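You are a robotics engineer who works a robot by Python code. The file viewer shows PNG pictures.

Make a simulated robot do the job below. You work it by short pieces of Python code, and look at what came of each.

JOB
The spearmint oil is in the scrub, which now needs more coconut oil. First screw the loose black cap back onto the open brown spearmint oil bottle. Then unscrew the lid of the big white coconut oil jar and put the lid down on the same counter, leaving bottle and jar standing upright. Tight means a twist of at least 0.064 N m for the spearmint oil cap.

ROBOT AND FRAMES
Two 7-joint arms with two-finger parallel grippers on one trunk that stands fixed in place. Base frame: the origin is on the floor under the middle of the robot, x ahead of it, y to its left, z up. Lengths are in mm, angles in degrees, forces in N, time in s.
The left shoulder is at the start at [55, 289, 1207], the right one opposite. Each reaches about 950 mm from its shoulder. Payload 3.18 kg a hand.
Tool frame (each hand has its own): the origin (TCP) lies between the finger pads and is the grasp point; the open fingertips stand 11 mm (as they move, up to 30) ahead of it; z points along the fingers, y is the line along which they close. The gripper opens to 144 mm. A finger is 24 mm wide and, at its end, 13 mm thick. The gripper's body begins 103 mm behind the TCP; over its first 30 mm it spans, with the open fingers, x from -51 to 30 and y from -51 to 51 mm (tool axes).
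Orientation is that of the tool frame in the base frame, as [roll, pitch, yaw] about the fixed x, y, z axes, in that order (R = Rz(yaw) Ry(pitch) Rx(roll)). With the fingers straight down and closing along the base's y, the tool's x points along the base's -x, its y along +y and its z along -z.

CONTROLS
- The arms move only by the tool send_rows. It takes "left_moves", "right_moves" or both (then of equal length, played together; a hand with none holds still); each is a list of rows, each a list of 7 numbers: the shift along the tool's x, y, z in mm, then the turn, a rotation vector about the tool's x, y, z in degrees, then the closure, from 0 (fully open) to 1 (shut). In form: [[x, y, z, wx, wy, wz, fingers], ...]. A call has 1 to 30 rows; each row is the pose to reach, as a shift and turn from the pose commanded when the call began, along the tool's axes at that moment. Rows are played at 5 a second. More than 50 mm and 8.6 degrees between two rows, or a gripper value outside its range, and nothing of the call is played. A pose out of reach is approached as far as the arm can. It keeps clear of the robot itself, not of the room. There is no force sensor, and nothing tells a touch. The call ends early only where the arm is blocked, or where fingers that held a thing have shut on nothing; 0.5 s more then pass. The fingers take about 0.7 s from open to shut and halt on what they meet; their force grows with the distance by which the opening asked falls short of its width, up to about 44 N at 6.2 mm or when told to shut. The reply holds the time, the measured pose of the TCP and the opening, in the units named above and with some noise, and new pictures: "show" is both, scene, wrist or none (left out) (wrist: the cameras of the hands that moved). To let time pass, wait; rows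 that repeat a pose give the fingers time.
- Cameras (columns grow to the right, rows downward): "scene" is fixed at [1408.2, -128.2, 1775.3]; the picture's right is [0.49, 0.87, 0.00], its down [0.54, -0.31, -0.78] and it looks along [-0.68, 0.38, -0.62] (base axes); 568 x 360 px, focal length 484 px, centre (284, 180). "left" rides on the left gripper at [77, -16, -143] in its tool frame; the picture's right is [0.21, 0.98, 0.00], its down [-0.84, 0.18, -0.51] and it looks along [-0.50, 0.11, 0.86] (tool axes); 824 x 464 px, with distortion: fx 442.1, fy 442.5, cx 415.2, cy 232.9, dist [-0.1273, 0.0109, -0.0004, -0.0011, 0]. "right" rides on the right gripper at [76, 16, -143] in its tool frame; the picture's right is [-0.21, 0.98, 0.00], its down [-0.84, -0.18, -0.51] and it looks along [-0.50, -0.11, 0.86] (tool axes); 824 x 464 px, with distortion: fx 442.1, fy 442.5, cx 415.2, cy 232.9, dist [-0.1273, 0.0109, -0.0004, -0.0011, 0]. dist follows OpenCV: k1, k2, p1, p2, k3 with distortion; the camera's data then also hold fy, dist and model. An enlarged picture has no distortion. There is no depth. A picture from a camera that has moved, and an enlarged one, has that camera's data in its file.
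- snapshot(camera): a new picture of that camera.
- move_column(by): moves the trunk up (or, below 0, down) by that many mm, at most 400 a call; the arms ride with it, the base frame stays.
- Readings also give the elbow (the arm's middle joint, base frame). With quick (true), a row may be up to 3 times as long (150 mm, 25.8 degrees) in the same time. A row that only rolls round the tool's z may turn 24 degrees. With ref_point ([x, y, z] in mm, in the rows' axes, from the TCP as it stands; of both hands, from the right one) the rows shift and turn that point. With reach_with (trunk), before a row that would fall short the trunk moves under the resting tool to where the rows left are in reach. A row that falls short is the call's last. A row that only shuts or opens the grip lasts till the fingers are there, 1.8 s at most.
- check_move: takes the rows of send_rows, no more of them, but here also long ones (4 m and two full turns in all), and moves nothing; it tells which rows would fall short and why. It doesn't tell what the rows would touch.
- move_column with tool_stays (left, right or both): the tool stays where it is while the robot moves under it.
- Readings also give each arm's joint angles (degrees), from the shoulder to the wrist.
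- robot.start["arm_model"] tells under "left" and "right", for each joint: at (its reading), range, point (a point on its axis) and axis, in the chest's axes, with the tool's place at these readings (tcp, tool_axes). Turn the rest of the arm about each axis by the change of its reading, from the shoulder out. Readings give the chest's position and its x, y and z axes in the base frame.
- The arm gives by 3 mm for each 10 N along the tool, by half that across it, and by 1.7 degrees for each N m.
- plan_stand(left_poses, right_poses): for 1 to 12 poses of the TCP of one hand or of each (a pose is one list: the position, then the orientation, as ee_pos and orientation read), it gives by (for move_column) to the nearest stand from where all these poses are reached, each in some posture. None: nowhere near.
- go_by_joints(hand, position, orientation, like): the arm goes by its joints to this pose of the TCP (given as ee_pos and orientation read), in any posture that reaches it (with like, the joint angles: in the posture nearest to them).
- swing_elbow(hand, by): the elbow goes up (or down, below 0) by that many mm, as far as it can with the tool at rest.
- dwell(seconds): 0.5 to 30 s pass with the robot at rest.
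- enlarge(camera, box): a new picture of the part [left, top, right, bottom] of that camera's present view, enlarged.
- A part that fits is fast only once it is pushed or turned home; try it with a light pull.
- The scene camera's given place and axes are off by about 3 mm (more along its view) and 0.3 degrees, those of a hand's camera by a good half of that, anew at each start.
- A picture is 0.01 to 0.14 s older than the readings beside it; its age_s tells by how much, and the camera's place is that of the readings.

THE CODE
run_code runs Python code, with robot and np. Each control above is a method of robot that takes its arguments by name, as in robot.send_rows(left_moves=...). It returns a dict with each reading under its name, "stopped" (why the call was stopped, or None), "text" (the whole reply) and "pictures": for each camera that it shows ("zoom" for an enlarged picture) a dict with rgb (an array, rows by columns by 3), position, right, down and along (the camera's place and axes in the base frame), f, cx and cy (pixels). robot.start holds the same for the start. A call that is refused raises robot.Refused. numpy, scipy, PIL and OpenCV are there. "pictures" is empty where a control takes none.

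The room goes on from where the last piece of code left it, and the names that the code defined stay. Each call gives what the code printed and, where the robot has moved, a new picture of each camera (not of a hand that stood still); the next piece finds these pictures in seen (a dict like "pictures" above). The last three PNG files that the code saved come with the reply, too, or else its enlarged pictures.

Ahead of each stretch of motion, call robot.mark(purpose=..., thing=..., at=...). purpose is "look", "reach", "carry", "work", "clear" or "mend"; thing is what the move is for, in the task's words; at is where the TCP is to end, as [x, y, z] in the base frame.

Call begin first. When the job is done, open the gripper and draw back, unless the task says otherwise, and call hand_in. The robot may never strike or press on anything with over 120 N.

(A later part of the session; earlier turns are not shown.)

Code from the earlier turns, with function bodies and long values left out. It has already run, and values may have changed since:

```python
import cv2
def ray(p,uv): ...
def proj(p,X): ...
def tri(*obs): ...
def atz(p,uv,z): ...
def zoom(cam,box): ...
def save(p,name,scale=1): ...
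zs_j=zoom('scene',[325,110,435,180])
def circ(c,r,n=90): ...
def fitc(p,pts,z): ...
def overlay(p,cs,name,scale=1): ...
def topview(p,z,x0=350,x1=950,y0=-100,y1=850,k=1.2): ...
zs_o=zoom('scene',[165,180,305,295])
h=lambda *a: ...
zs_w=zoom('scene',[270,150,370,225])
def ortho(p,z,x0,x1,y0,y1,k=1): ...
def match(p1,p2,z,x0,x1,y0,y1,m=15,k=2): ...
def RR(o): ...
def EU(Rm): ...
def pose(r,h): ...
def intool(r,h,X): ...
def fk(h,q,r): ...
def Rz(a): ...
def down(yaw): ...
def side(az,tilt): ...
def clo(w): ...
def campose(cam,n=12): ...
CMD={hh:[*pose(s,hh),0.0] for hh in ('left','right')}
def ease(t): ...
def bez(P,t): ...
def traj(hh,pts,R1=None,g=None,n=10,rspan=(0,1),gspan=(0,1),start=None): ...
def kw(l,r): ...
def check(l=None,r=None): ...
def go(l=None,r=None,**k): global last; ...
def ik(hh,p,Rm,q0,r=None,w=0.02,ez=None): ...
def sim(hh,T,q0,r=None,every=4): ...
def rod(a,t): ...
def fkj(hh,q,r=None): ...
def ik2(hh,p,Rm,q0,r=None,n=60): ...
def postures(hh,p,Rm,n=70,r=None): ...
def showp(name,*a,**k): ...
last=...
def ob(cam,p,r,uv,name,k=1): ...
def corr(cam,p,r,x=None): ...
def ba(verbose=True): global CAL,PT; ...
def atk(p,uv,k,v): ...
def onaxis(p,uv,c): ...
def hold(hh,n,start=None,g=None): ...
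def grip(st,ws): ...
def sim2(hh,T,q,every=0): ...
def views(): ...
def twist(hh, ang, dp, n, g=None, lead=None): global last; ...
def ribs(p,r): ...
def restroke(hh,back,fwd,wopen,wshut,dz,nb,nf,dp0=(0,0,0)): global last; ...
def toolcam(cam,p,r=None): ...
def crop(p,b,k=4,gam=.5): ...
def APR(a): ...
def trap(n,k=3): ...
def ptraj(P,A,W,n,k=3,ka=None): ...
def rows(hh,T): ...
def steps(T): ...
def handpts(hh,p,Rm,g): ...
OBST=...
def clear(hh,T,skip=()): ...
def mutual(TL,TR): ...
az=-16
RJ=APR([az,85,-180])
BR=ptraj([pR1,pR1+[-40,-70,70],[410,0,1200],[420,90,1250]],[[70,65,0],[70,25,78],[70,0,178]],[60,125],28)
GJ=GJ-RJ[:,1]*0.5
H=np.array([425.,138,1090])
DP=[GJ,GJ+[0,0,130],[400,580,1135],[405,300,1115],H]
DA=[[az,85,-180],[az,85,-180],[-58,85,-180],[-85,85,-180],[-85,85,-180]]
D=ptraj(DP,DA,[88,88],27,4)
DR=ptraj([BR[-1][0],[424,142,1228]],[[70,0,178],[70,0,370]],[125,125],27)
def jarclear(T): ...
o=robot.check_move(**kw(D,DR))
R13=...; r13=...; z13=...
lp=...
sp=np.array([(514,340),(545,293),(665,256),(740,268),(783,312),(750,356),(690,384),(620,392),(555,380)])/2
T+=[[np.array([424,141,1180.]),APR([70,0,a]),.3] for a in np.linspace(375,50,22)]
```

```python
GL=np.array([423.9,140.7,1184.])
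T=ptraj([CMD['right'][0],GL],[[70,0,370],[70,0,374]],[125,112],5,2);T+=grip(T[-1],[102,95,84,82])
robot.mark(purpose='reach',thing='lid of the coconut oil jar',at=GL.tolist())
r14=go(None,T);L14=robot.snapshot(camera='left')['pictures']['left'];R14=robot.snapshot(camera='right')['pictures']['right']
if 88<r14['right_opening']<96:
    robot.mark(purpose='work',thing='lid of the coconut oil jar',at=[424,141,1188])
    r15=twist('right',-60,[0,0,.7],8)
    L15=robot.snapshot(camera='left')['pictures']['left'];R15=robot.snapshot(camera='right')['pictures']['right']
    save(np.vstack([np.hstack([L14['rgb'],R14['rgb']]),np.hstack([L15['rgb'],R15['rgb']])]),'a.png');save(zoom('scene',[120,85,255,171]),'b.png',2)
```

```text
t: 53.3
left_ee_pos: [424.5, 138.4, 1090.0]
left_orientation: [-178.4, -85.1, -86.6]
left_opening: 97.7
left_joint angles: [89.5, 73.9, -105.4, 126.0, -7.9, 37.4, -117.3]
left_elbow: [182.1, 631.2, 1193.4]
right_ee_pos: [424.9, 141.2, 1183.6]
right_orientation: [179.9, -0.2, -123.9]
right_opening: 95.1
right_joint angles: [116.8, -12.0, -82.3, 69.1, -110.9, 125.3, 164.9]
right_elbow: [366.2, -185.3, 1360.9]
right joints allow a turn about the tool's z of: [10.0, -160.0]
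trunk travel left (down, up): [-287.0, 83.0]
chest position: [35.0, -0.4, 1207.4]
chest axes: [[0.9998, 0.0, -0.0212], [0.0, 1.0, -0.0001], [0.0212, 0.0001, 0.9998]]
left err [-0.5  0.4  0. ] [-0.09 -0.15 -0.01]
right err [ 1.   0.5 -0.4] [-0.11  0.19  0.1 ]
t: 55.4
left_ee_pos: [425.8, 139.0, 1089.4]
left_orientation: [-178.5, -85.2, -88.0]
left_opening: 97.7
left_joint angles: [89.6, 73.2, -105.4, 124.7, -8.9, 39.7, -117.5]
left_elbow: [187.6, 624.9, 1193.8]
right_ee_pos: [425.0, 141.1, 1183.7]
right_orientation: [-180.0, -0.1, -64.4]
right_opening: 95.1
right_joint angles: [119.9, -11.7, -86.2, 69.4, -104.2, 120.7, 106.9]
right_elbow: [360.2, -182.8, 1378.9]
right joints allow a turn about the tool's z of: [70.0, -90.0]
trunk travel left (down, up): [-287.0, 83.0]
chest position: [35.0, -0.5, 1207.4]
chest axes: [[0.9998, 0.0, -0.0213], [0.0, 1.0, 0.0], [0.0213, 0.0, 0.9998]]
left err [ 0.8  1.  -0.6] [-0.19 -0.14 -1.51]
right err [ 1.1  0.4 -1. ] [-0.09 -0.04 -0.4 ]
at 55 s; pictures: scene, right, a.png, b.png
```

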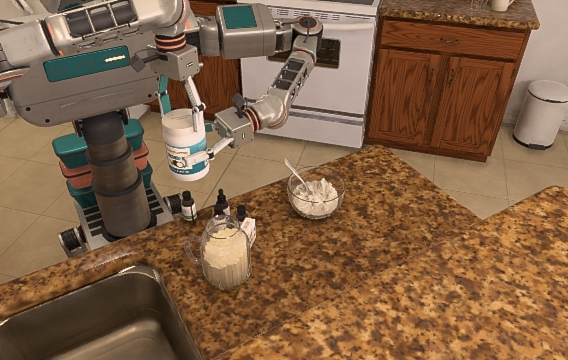

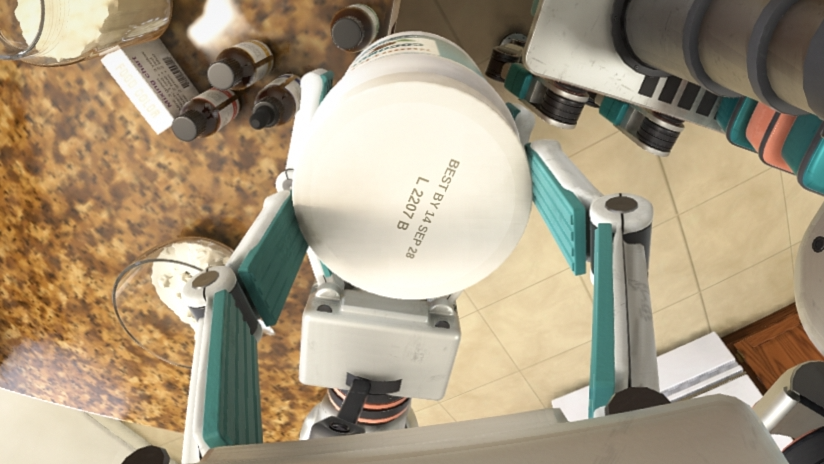

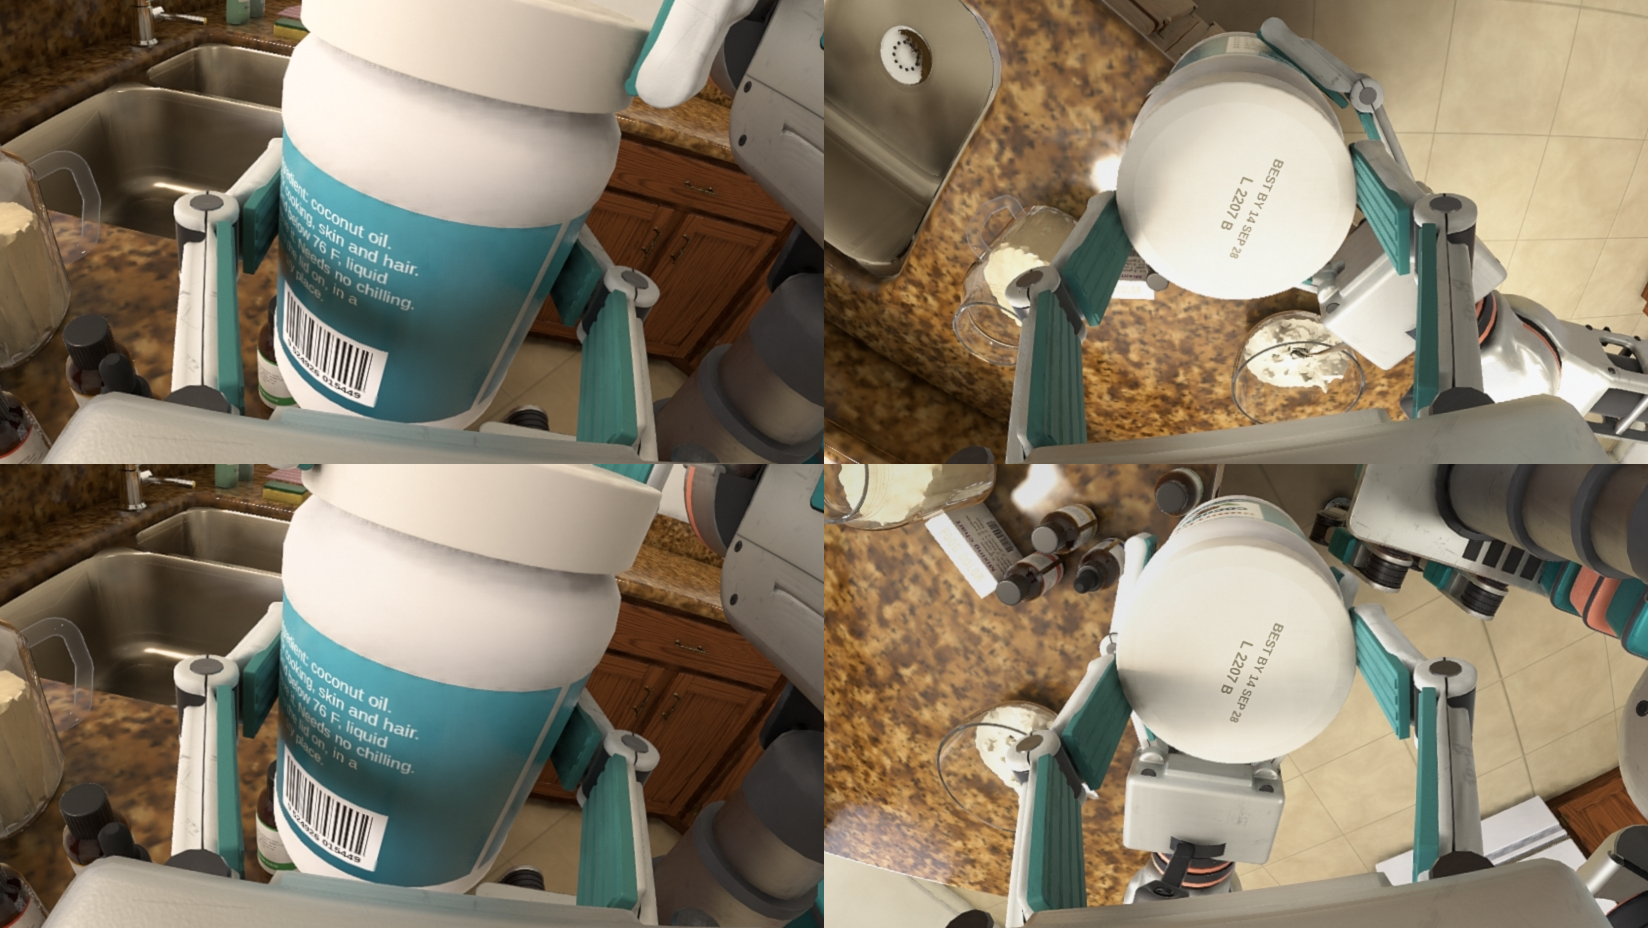

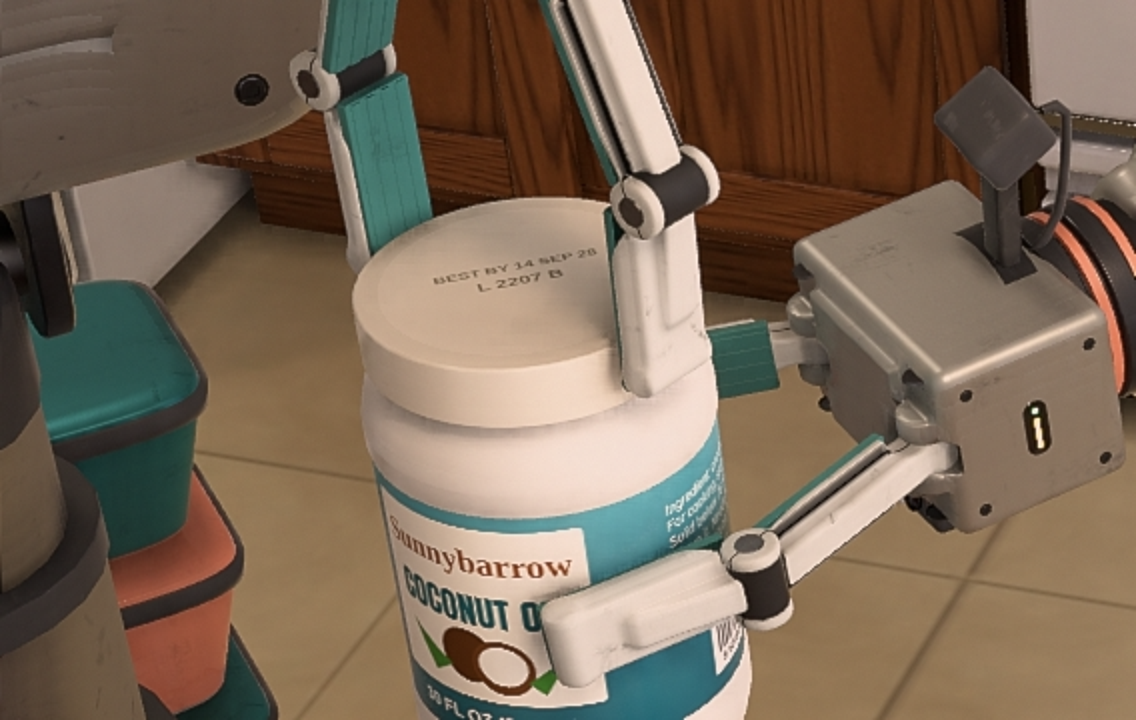

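```python
T=[[CMD['right'][0]+[0,0,3.3*t],APR([70,0,314-268*t]),CMD['right'][2]] for t in np.linspace(0,1,30)[1:]]
o=robot.check_move(**kw(None,T));print(o['text'],mutual(hold('left',29),[[t[0],t[1],clo(95)] for t in T]))
if 'every row' in o['text']:
    r16=twist('right',-268,[0,0,3.3],17)
    L16=robot.snapshot(camera='left')['pictures']['left'];R16=robot.snapshot(camera='right')['pictures']['right']
    save(np.vstack([np.hstack([L14['rgb'],R14['rgb']]),np.hstack([L16['rgb'],R16['rgb']])]),'a.png');save(zoom('scene',[120,85,255,171]),'b.png',2)
```

```text
every row is in reach 44
t: 59.5
left_ee_pos: [425.3, 139.0, 1089.9]
left_orientation: [-179.9, -85.2, -86.2]
left_opening: 97.7
left_joint angles: [89.7, 73.4, -105.3, 125.1, -8.7, 39.1, -117.2]
left_elbow: [186.6, 628.1, 1197.2]
right_ee_pos: [425.0, 141.8, 1186.8]
right_orientation: [179.9, 0.2, -156.0]
right_opening: 95.1
right_joint angles: [123.1, -11.4, -89.7, 69.2, -97.7, 116.7, -161.0]
right_elbow: [353.5, -185.1, 1393.3]
right joints allow a turn about the tool's z of: [350.0, 0.0]
trunk travel left (down, up): [-287.0, 83.0]
chest position: [34.3, 0.8, 1207.1]
chest axes: [[0.9998, 0.0, -0.0219], [0.0, 1.0, -0.0001], [0.0219, 0.0001, 0.9998]]
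left err [ 0.3  1.  -0.1] [-0.2  -0.02 -1.1 ]
right err [ 1.1  1.1 -1.2] [ 0.17 -0.14  0.  ]
at 59 s; pictures: scene, right, a.png, b.png
```

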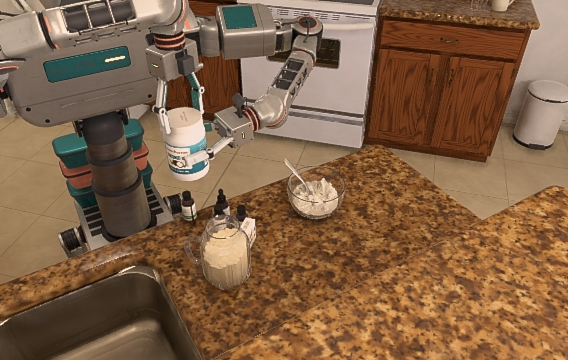

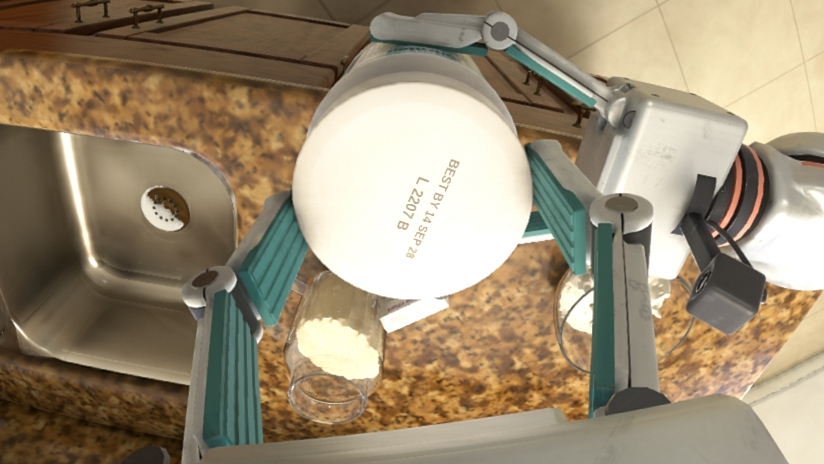

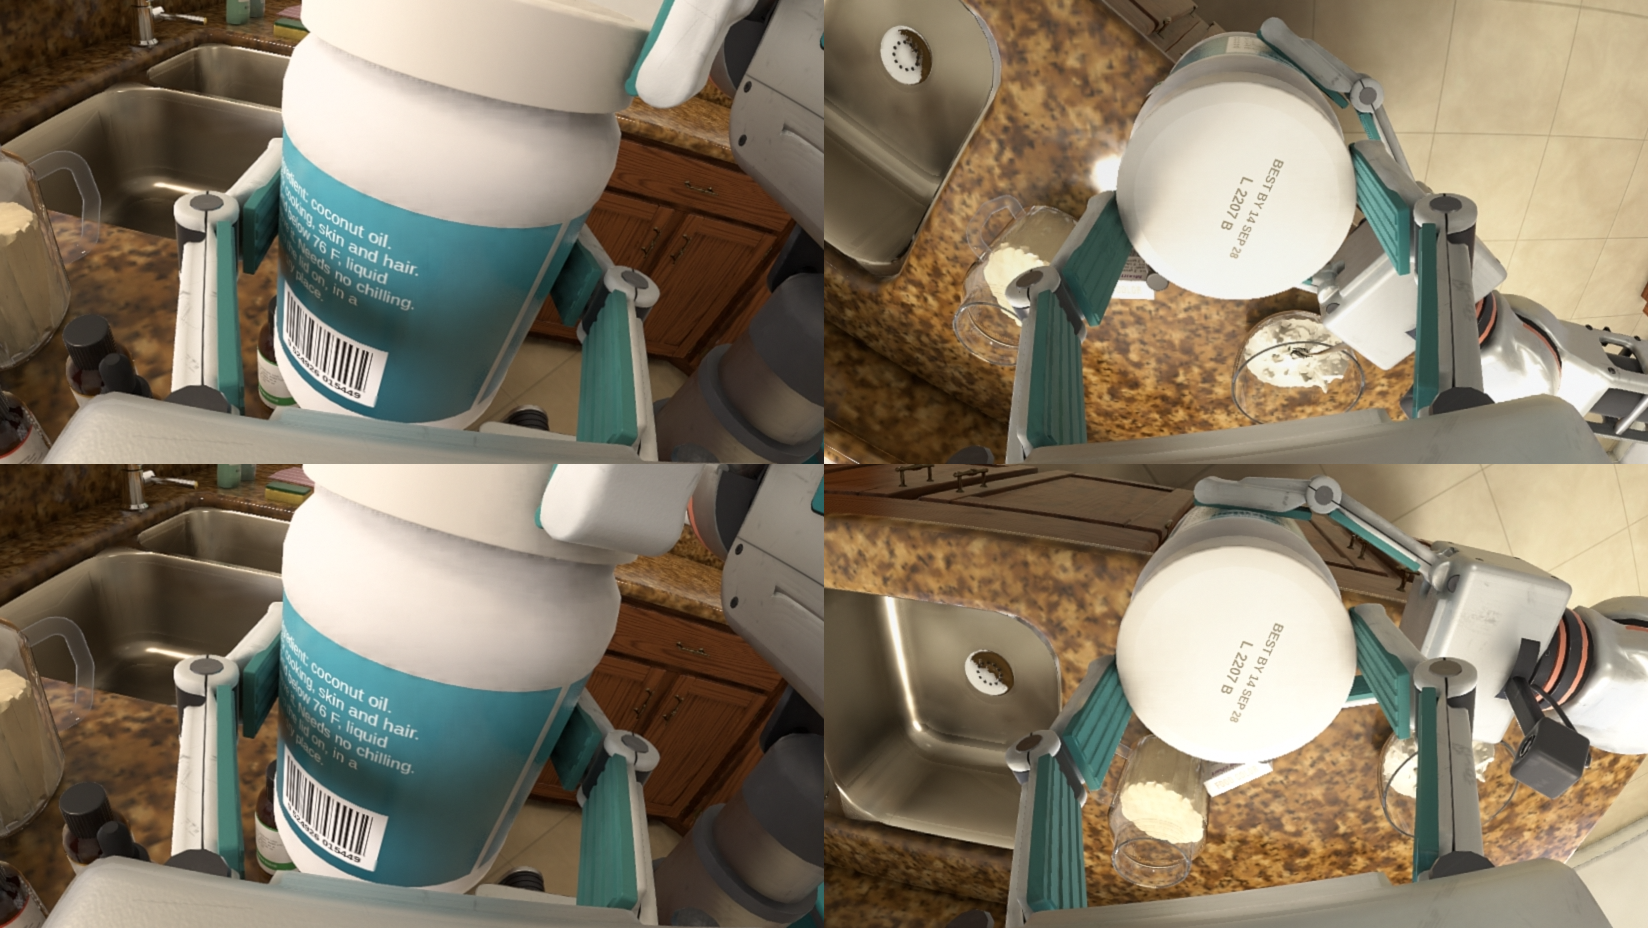

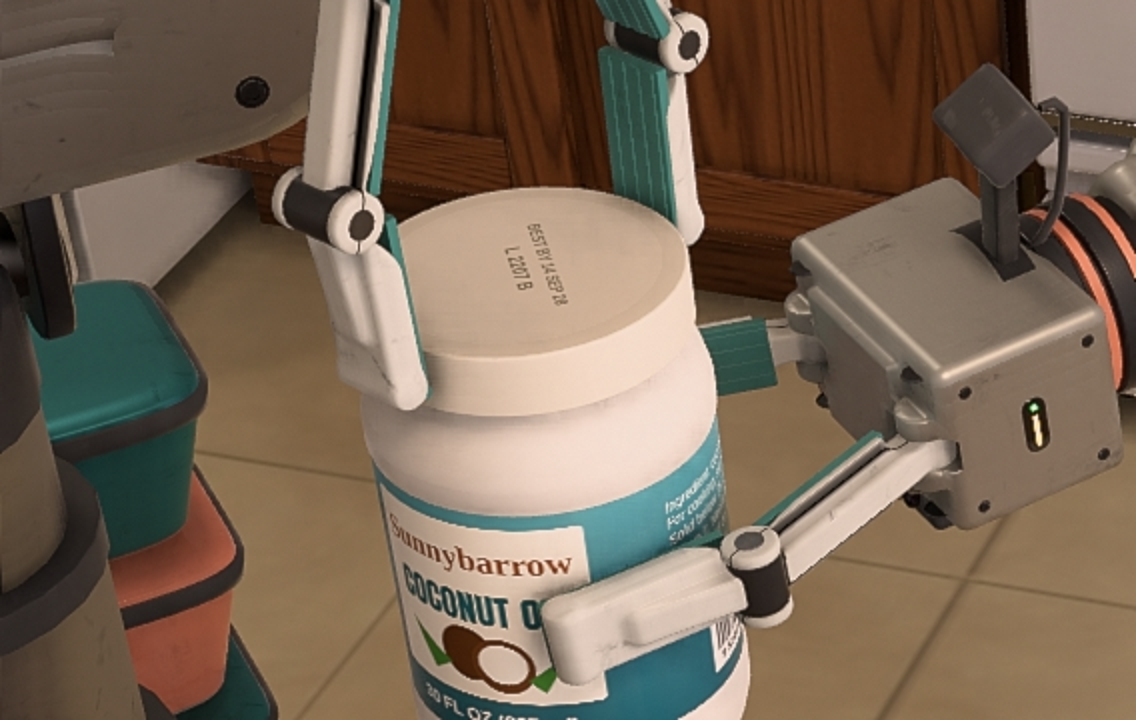

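```python
zl16=zoom('left',[340,20,560,144])
p=CMD['right'][0]
r17=go(None,traj('right',[p+[0,0,5]],n=2))
zl17=zoom('left',[340,20,560,144]);L17=robot.snapshot(camera='left')['pictures']['left']
save(np.vstack([np.hstack([L16['rgb'],zl16['rgb'][:1].repeat(464,0)*0+cv2.resize(zl16['rgb'],(824,464))]),np.hstack([L17['rgb'],cv2.resize(zl17['rgb'],(824,464))])]),'a.png')
```

```text
t: 60.6
left_ee_pos: [426.0, 138.2, 1090.6]
left_orientation: [178.6, -85.2, -83.9]
left_opening: 97.7
left_joint angles: [89.5, 73.7, -105.3, 125.7, -8.2, 37.9, -116.8]
left_elbow: [182.7, 630.4, 1195.7]
right_ee_pos: [425.3, 142.3, 1191.0]
right_orientation: [179.9, 0.1, -156.0]
right_opening: 95.1
right_joint angles: [122.1, -11.5, -87.7, 68.6, -100.8, 119.4, -161.9]
right_elbow: [355.8, -184.9, 1386.4]
right joints allow a turn about the tool's z of: [320.0, -10.0]
trunk travel left (down, up): [-287.0, 83.0]
chest position: [34.3, 0.8, 1207.2]
chest axes: [[0.9998, 0.0, -0.0219], [0.0, 1.0, -0.0001], [0.0219, 0.0001, 0.9998]]
left err [1.  0.2 0.6] [-0.21  0.1  -0.29]
right err [ 1.4  1.6 -2. ] [ 0.13 -0.05  0.  ]
at 61 s; pictures: scene, right, a.png
```

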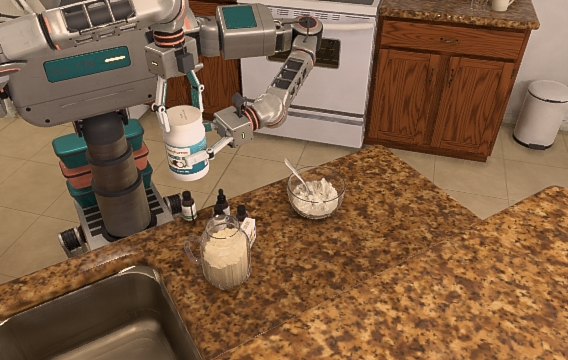

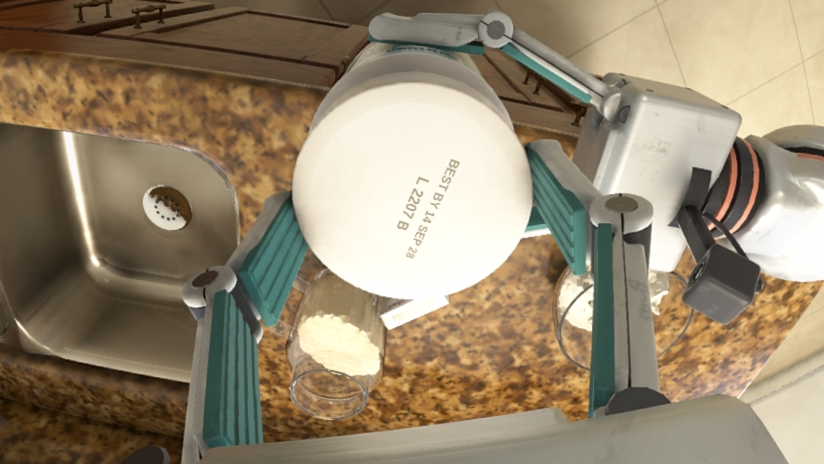

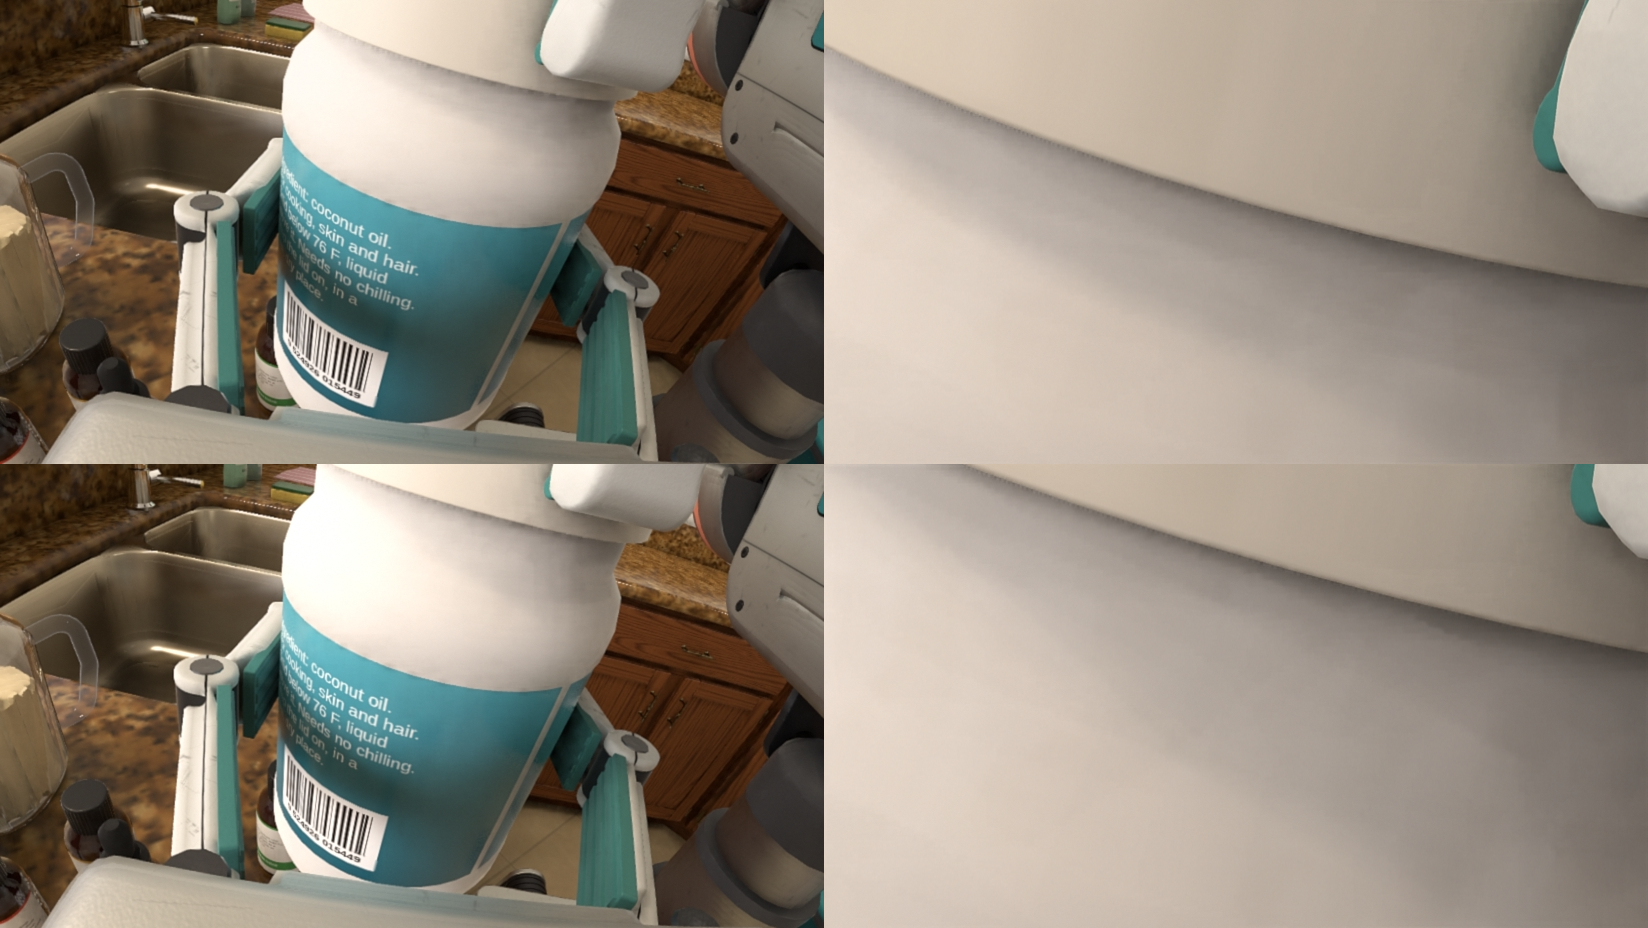

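```python
p=CMD['right'][0];LD=np.array([549.,41,944.7])
U=[[p+[0,0,dz],APR([70,0,46]),clo(82)] for dz in (4,12,21)]
u=np.cumsum(np.r_[np.linspace(.55,1,5),np.ones(12),np.linspace(1,.06,10)]);u/=u[-1]
E=[[bez([U[-1][0],p+[0,0,90],[549,41,1270],[549,41,1100],[549,41,1020],LD],t),APR([70,0,46+66*ease(min(1,t/.65))]),clo(82)] for t in u]
v=np.r_[np.linspace(.2,1,6),np.ones(12),np.linspace(1,.08,8)];v=np.cumsum(v)/v.sum()
DP2=DP[::-1];DP2[-1]=GJ+[0,0,-.6]
F=hold('left',4)+[[bez(DP2,t),APR(bez(DA[::-1],t)),clo(88)] for t in v]
TRr=U+E
print(steps(TRr),steps(F),jarclear(F),clear('right',[[t[0],t[1],clo(112)] for t in TRr]),mutual(F,TRr),sep='\n')
for a,b_ in list(zip(F,TRr))[:16]:print(a[0].round(),b_[0].round(),'gap z',round(b_[0][2]-31-(a[0][2]+81)),'dist',round(np.linalg.norm((a[0]-b_[0])[:2])))
o=robot.check_move(**kw(F,TRr));print(o['text'])
if 'every row' in o['text']:
    robot.mark(purpose='carry',thing='lid of the coconut oil jar, and the jar back to its place',at=LD.tolist())
    r18=go(F,TRr)
    z18=zoom('scene',[120,175,240,265]);z18j=zoom('scene',[325,110,435,180]);save(z18,'a.png',2);save(z18j,'b.png',2)
```

```text
(np.float64(23.4), np.float64(7.1))
(np.float64(39.8), np.float64(5.3))
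{'spoon': 27, 'bowl': 67, 'lav': 44, 'lemon': 78, 'mint': 17, 'mug': 173, 'handle': 183}
{'jar': 431, 'spoon': 226, 'bowl': 225, 'lav': 67, 'lemon': 34, 'mint': 76, 'mug': 38, 'handle': 42, 'counter': 7}
54
[ 425.  138. 1090.] [ 424.  141. 1197.] gap z -5 dist 3
[ 425.  138. 1090.] [ 424.  141. 1205.] gap z 3 dist 3
[ 425.  138. 1090.] [ 424.  141. 1214.] gap z 12 dist 3
[ 425.  138. 1090.] [ 425.  140. 1222.] gap z 20 dist 2
[ 424.  145. 1091.] [ 428.  138. 1231.] gap z 28 dist 8
[ 423.  157. 1093.] [ 433.  133. 1239.] gap z 34 dist 25
[ 421.  175. 1095.] [ 441.  127. 1244.] gap z 37 dist 52
[ 419.  200. 1099.] [ 452.  118. 1247.] gap z 36 dist 89
[ 417.  232. 1102.] [ 465.  108. 1245.] gap z 31 dist 132
[ 416.  271. 1106.] [ 477.   98. 1239.] gap z 21 dist 183
[ 417.  311. 1110.] [ 489.   89. 1229.] gap z 8 dist 234
[ 420.  350. 1113.] [ 501.   80. 1216.] gap z -8 dist 283
[ 424.  389. 1114.] [ 511.   71. 1201.] gap z -26 dist 329
[ 430.  426. 1116.] [ 520.   64. 1182.] gap z -45 dist 373
[ 438.  462. 1115.] [ 528.   58. 1162.] gap z -66 dist 413
[ 447.  495. 1114.] [ 534.   53. 1140.] gap z -86 dist 450
every row is in reach
t: 66.9
left_ee_pos: [554.5, 654.8, 987.0]
left_orientation: [179.2, -85.0, -15.5]
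left_opening: 97.7
left_joint angles: [106.7, 98.3, -135.1, 88.6, 30.5, 39.6, -150.2]
left_elbow: [30.8, 654.2, 1175.8]
right_ee_pos: [550.3, 42.0, 944.6]
right_orientation: [179.8, -0.1, 138.2]
right_opening: 95.1
right_joint angles: [90.6, 2.1, -90.6, 74.8, -125.1, 108.1, -100.0]
right_elbow: [418.4, -270.9, 1199.9]
left joints allow a turn about the tool's z of: [30.0, -330.0]
right joints allow a turn about the tool's z of: [290.0, -70.0]
trunk travel left (down, up): [-287.0, 83.0]
chest position: [34.4, 0.4, 1205.5]
chest axes: [[0.9997, 0.0, -0.0227], [0.0, 1.0, -0.0002], [0.0227, 0.0002, 0.9997]]
left err [ 0.53 -0.38  0.95] [-0.07  0.02 -0.3 ]
right err [ 1.3  1.  -0.1] [ 0.22 -0.06  0.2 ]
at 67 s; pictures: scene, right, left, a.png, b.png
```

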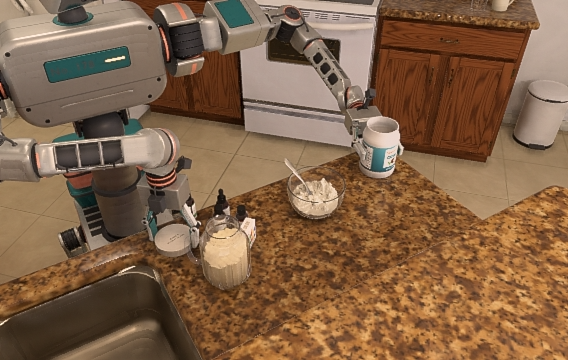

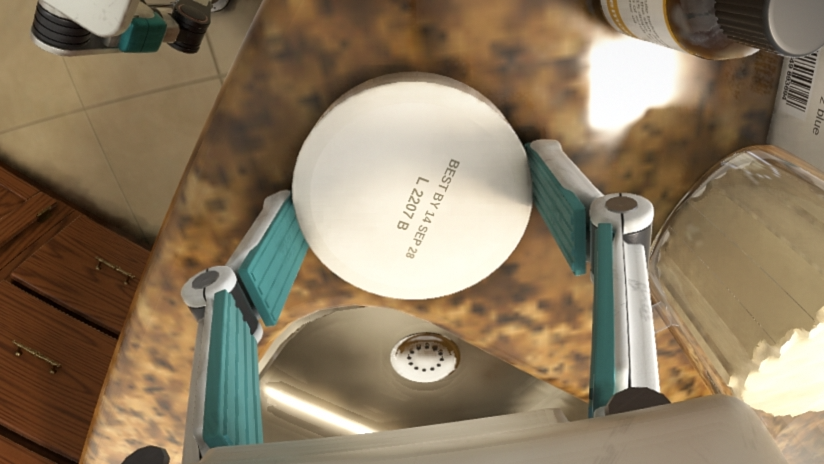

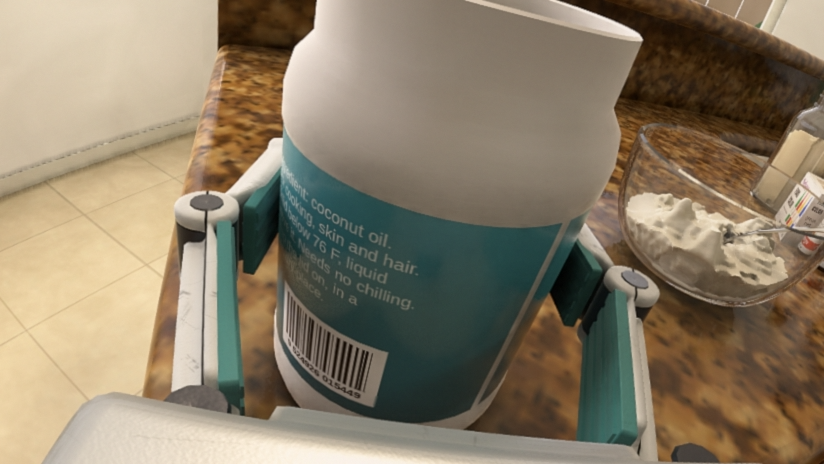

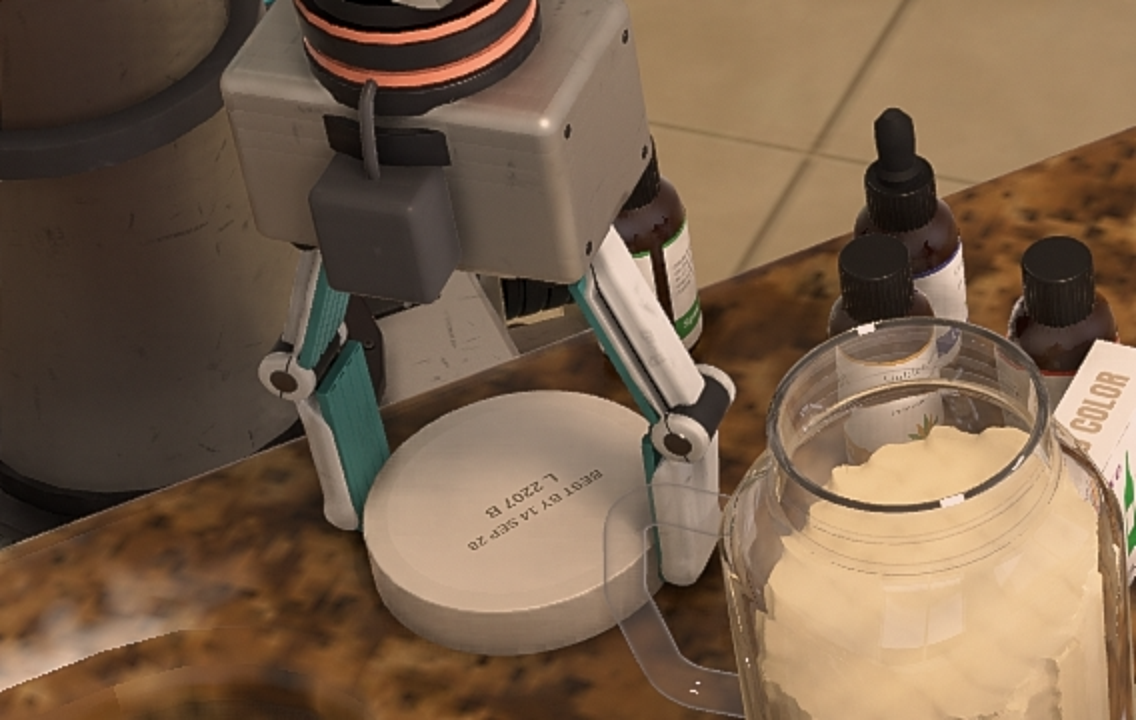

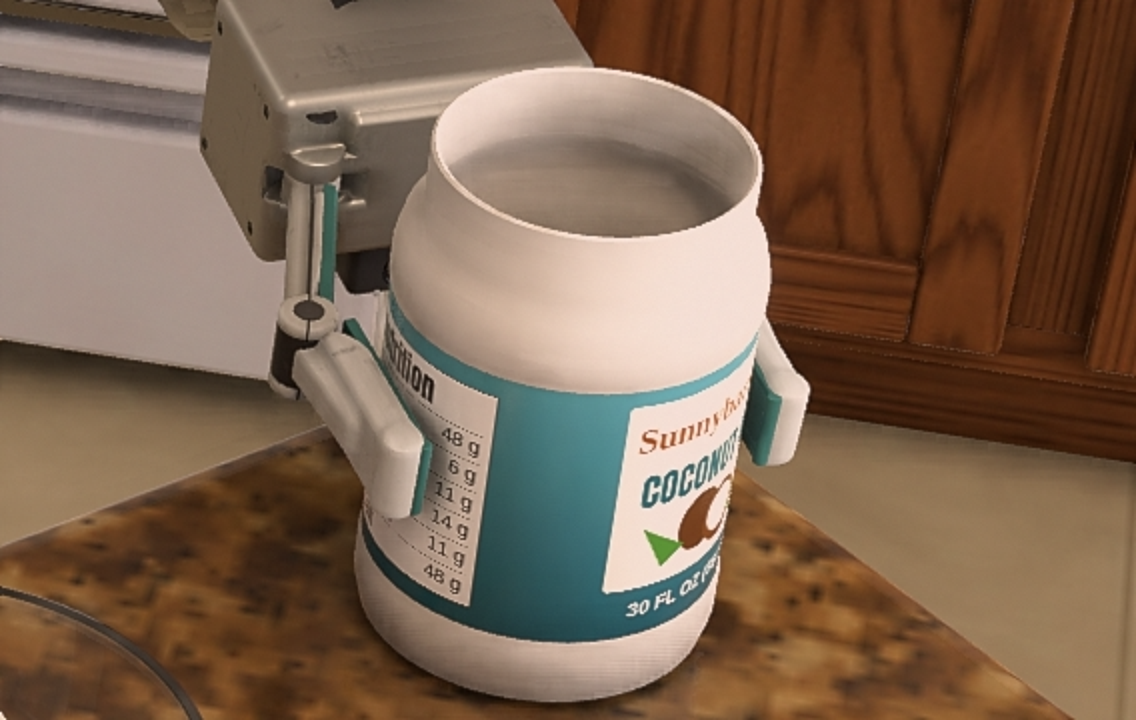

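```python
pl=CMD['left'][0];pr=CMD['right'][0]
TL=grip(CMD['left'],[100,116])+ptraj([pl,pl-RJ[:,2]*100,pl-RJ[:,2]*170+[0,0,25]],[[az,85,-180]],[130,144,144],10,2)
TR=grip(CMD['right'],[97,110])+ptraj([pr,pr+[0,0,130],pr+[0,0,170],pr+[-70,-50,200]],[[70,0,112]],[110,110,110,144],10,2)
print(clear('left',TL[2:]),clear('right',TR),steps(TL),steps(TR),sep='\n')
o=robot.check_move(**kw(TL,TR));print(o['text'])
if 'every row' in o['text']:
    robot.mark(purpose='clear',thing='coconut oil jar and its lid',at=TR[-1][0].round().tolist())
    r19=go(TL,TR)
    e1=zoom('scene',[140,175,305,295]);e2=zoom('scene',[165,180,305,295]);e3=zoom('scene',[270,150,370,225]);e4=zoom('scene',[325,110,435,180])
    save(e1,'a.png',2);save(np.vstack([np.hstack([zs_o['rgb'],zs_w['rgb'],zs_j['rgb']]),np.hstack([e2['rgb'],e3['rgb'],e4['rgb']])]),'b.png')
```

```text
{'jar': 16, 'spoon': 192, 'bowl': 102, 'lav': 379, 'lemon': 404, 'mint': 455, 'mug': 436, 'handle': 528, 'counter': 31}
{'jar': 461, 'spoon': 226, 'bowl': 225, 'lav': 67, 'lemon': 34, 'mint': 74, 'mug': 39, 'handle': 42, 'counter': 4}
(np.float64(23.7), np.float64(0.0))
(np.float64(37.2), np.float64(0.0))
every row is in reach
t: 70.3
left_ee_pos: [391.9, 702.0, 1025.4]
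left_orientation: [179.8, -85.1, -15.8]
left_opening: 144.0
left_joint angles: [88.9, 120.7, -114.9, 95.6, 6.8, 52.2, -137.7]
left_elbow: [-106.3, 616.2, 1196.2]
right_ee_pos: [479.1, -9.0, 1142.6]
right_orientation: [179.7, 0.1, 138.0]
right_opening: 144.0
right_joint angles: [109.4, 11.3, -82.7, 89.7, -116.1, 125.0, -100.8]
right_elbow: [398.3, -331.8, 1322.2]
left joints allow a turn about the tool's z of: [80.0, -360.0]
right joints allow a turn about the tool's z of: [300.0, -70.0]
trunk travel left (down, up): [-287.0, 83.0]
chest position: [34.2, 0.2, 1205.8]
chest axes: [[0.9998, 0.0, -0.0223], [0.0, 1.0, 0.0], [0.0223, 0.0, 0.9998]]
left err [ 0.72  0.14 -0.47] [-0.04 -0.09  0.  ]
right err [ 0.1  0.  -2.1] [ 0.16 -0.28  0.  ]
at 70 s; pictures: scene, right, left, a.png, b.png
```

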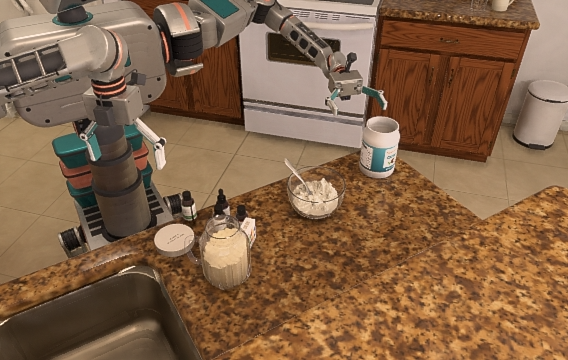

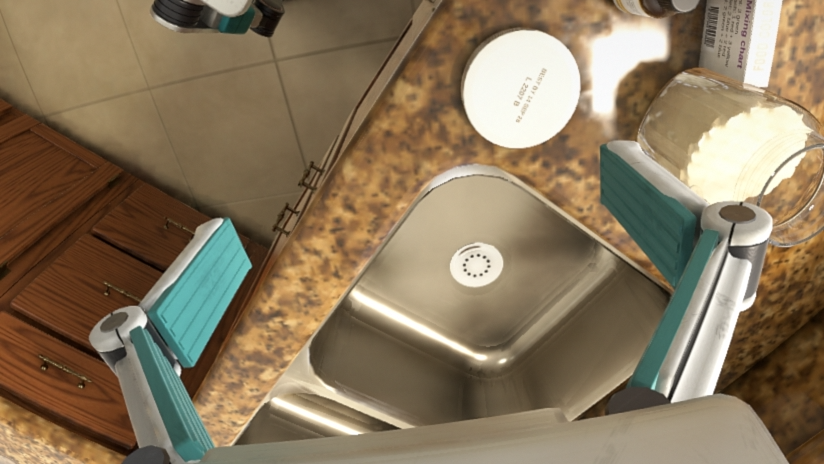

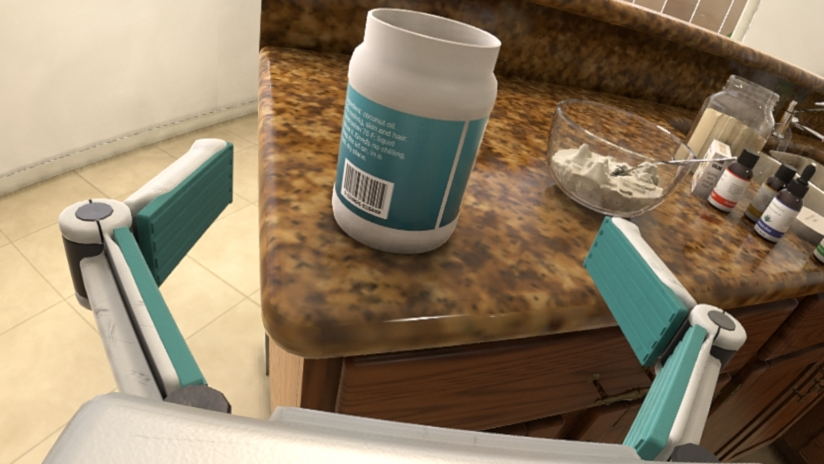

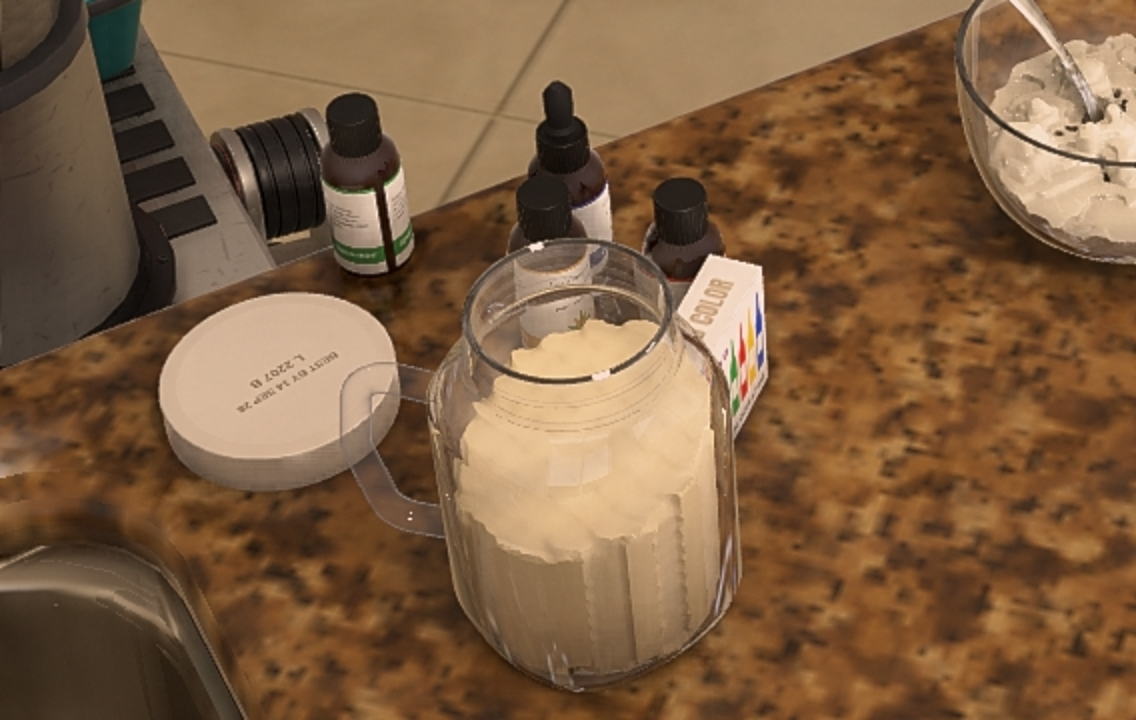

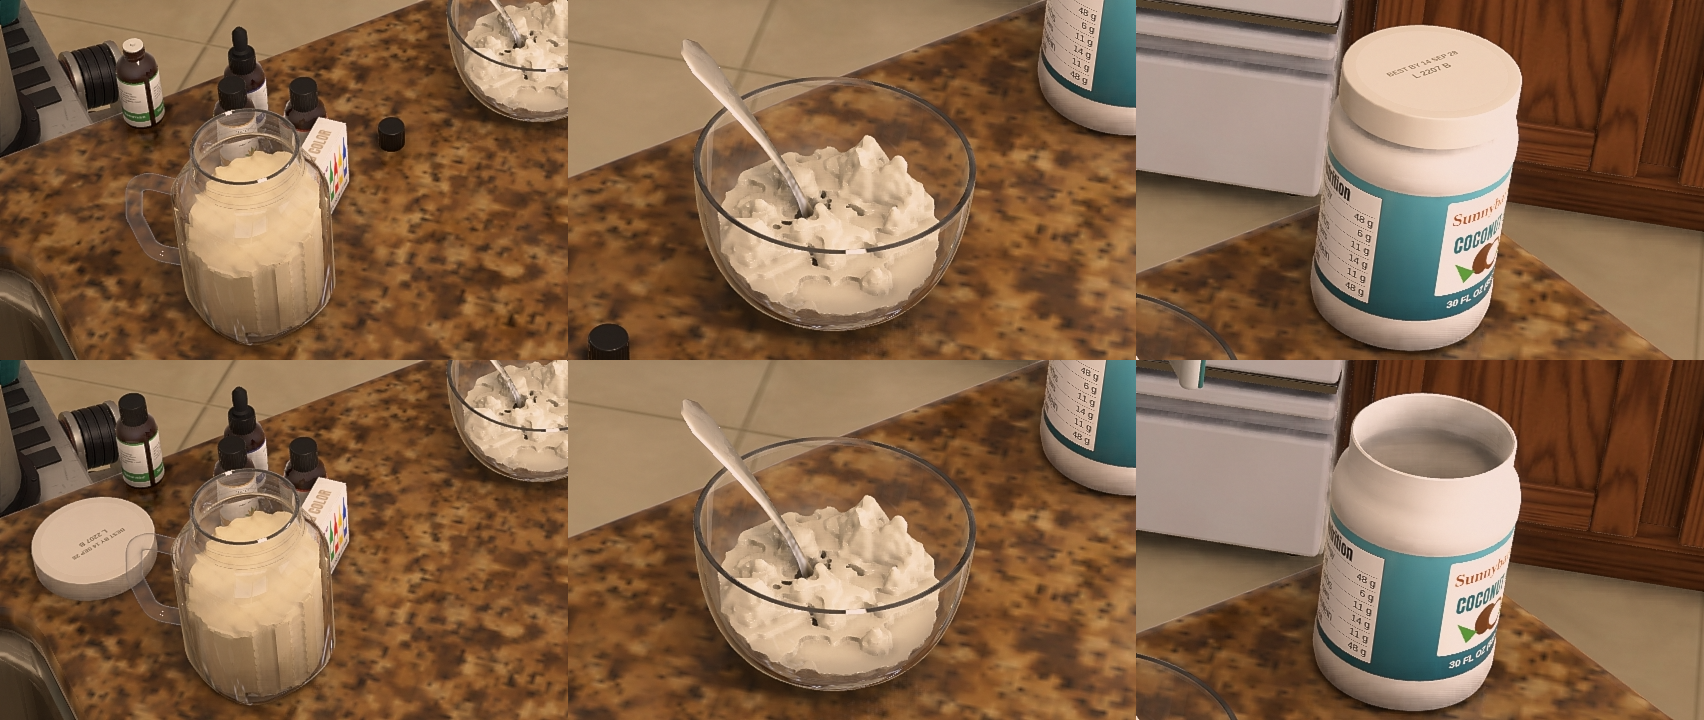

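Request:
hand_in()

```text
Handed in.
```

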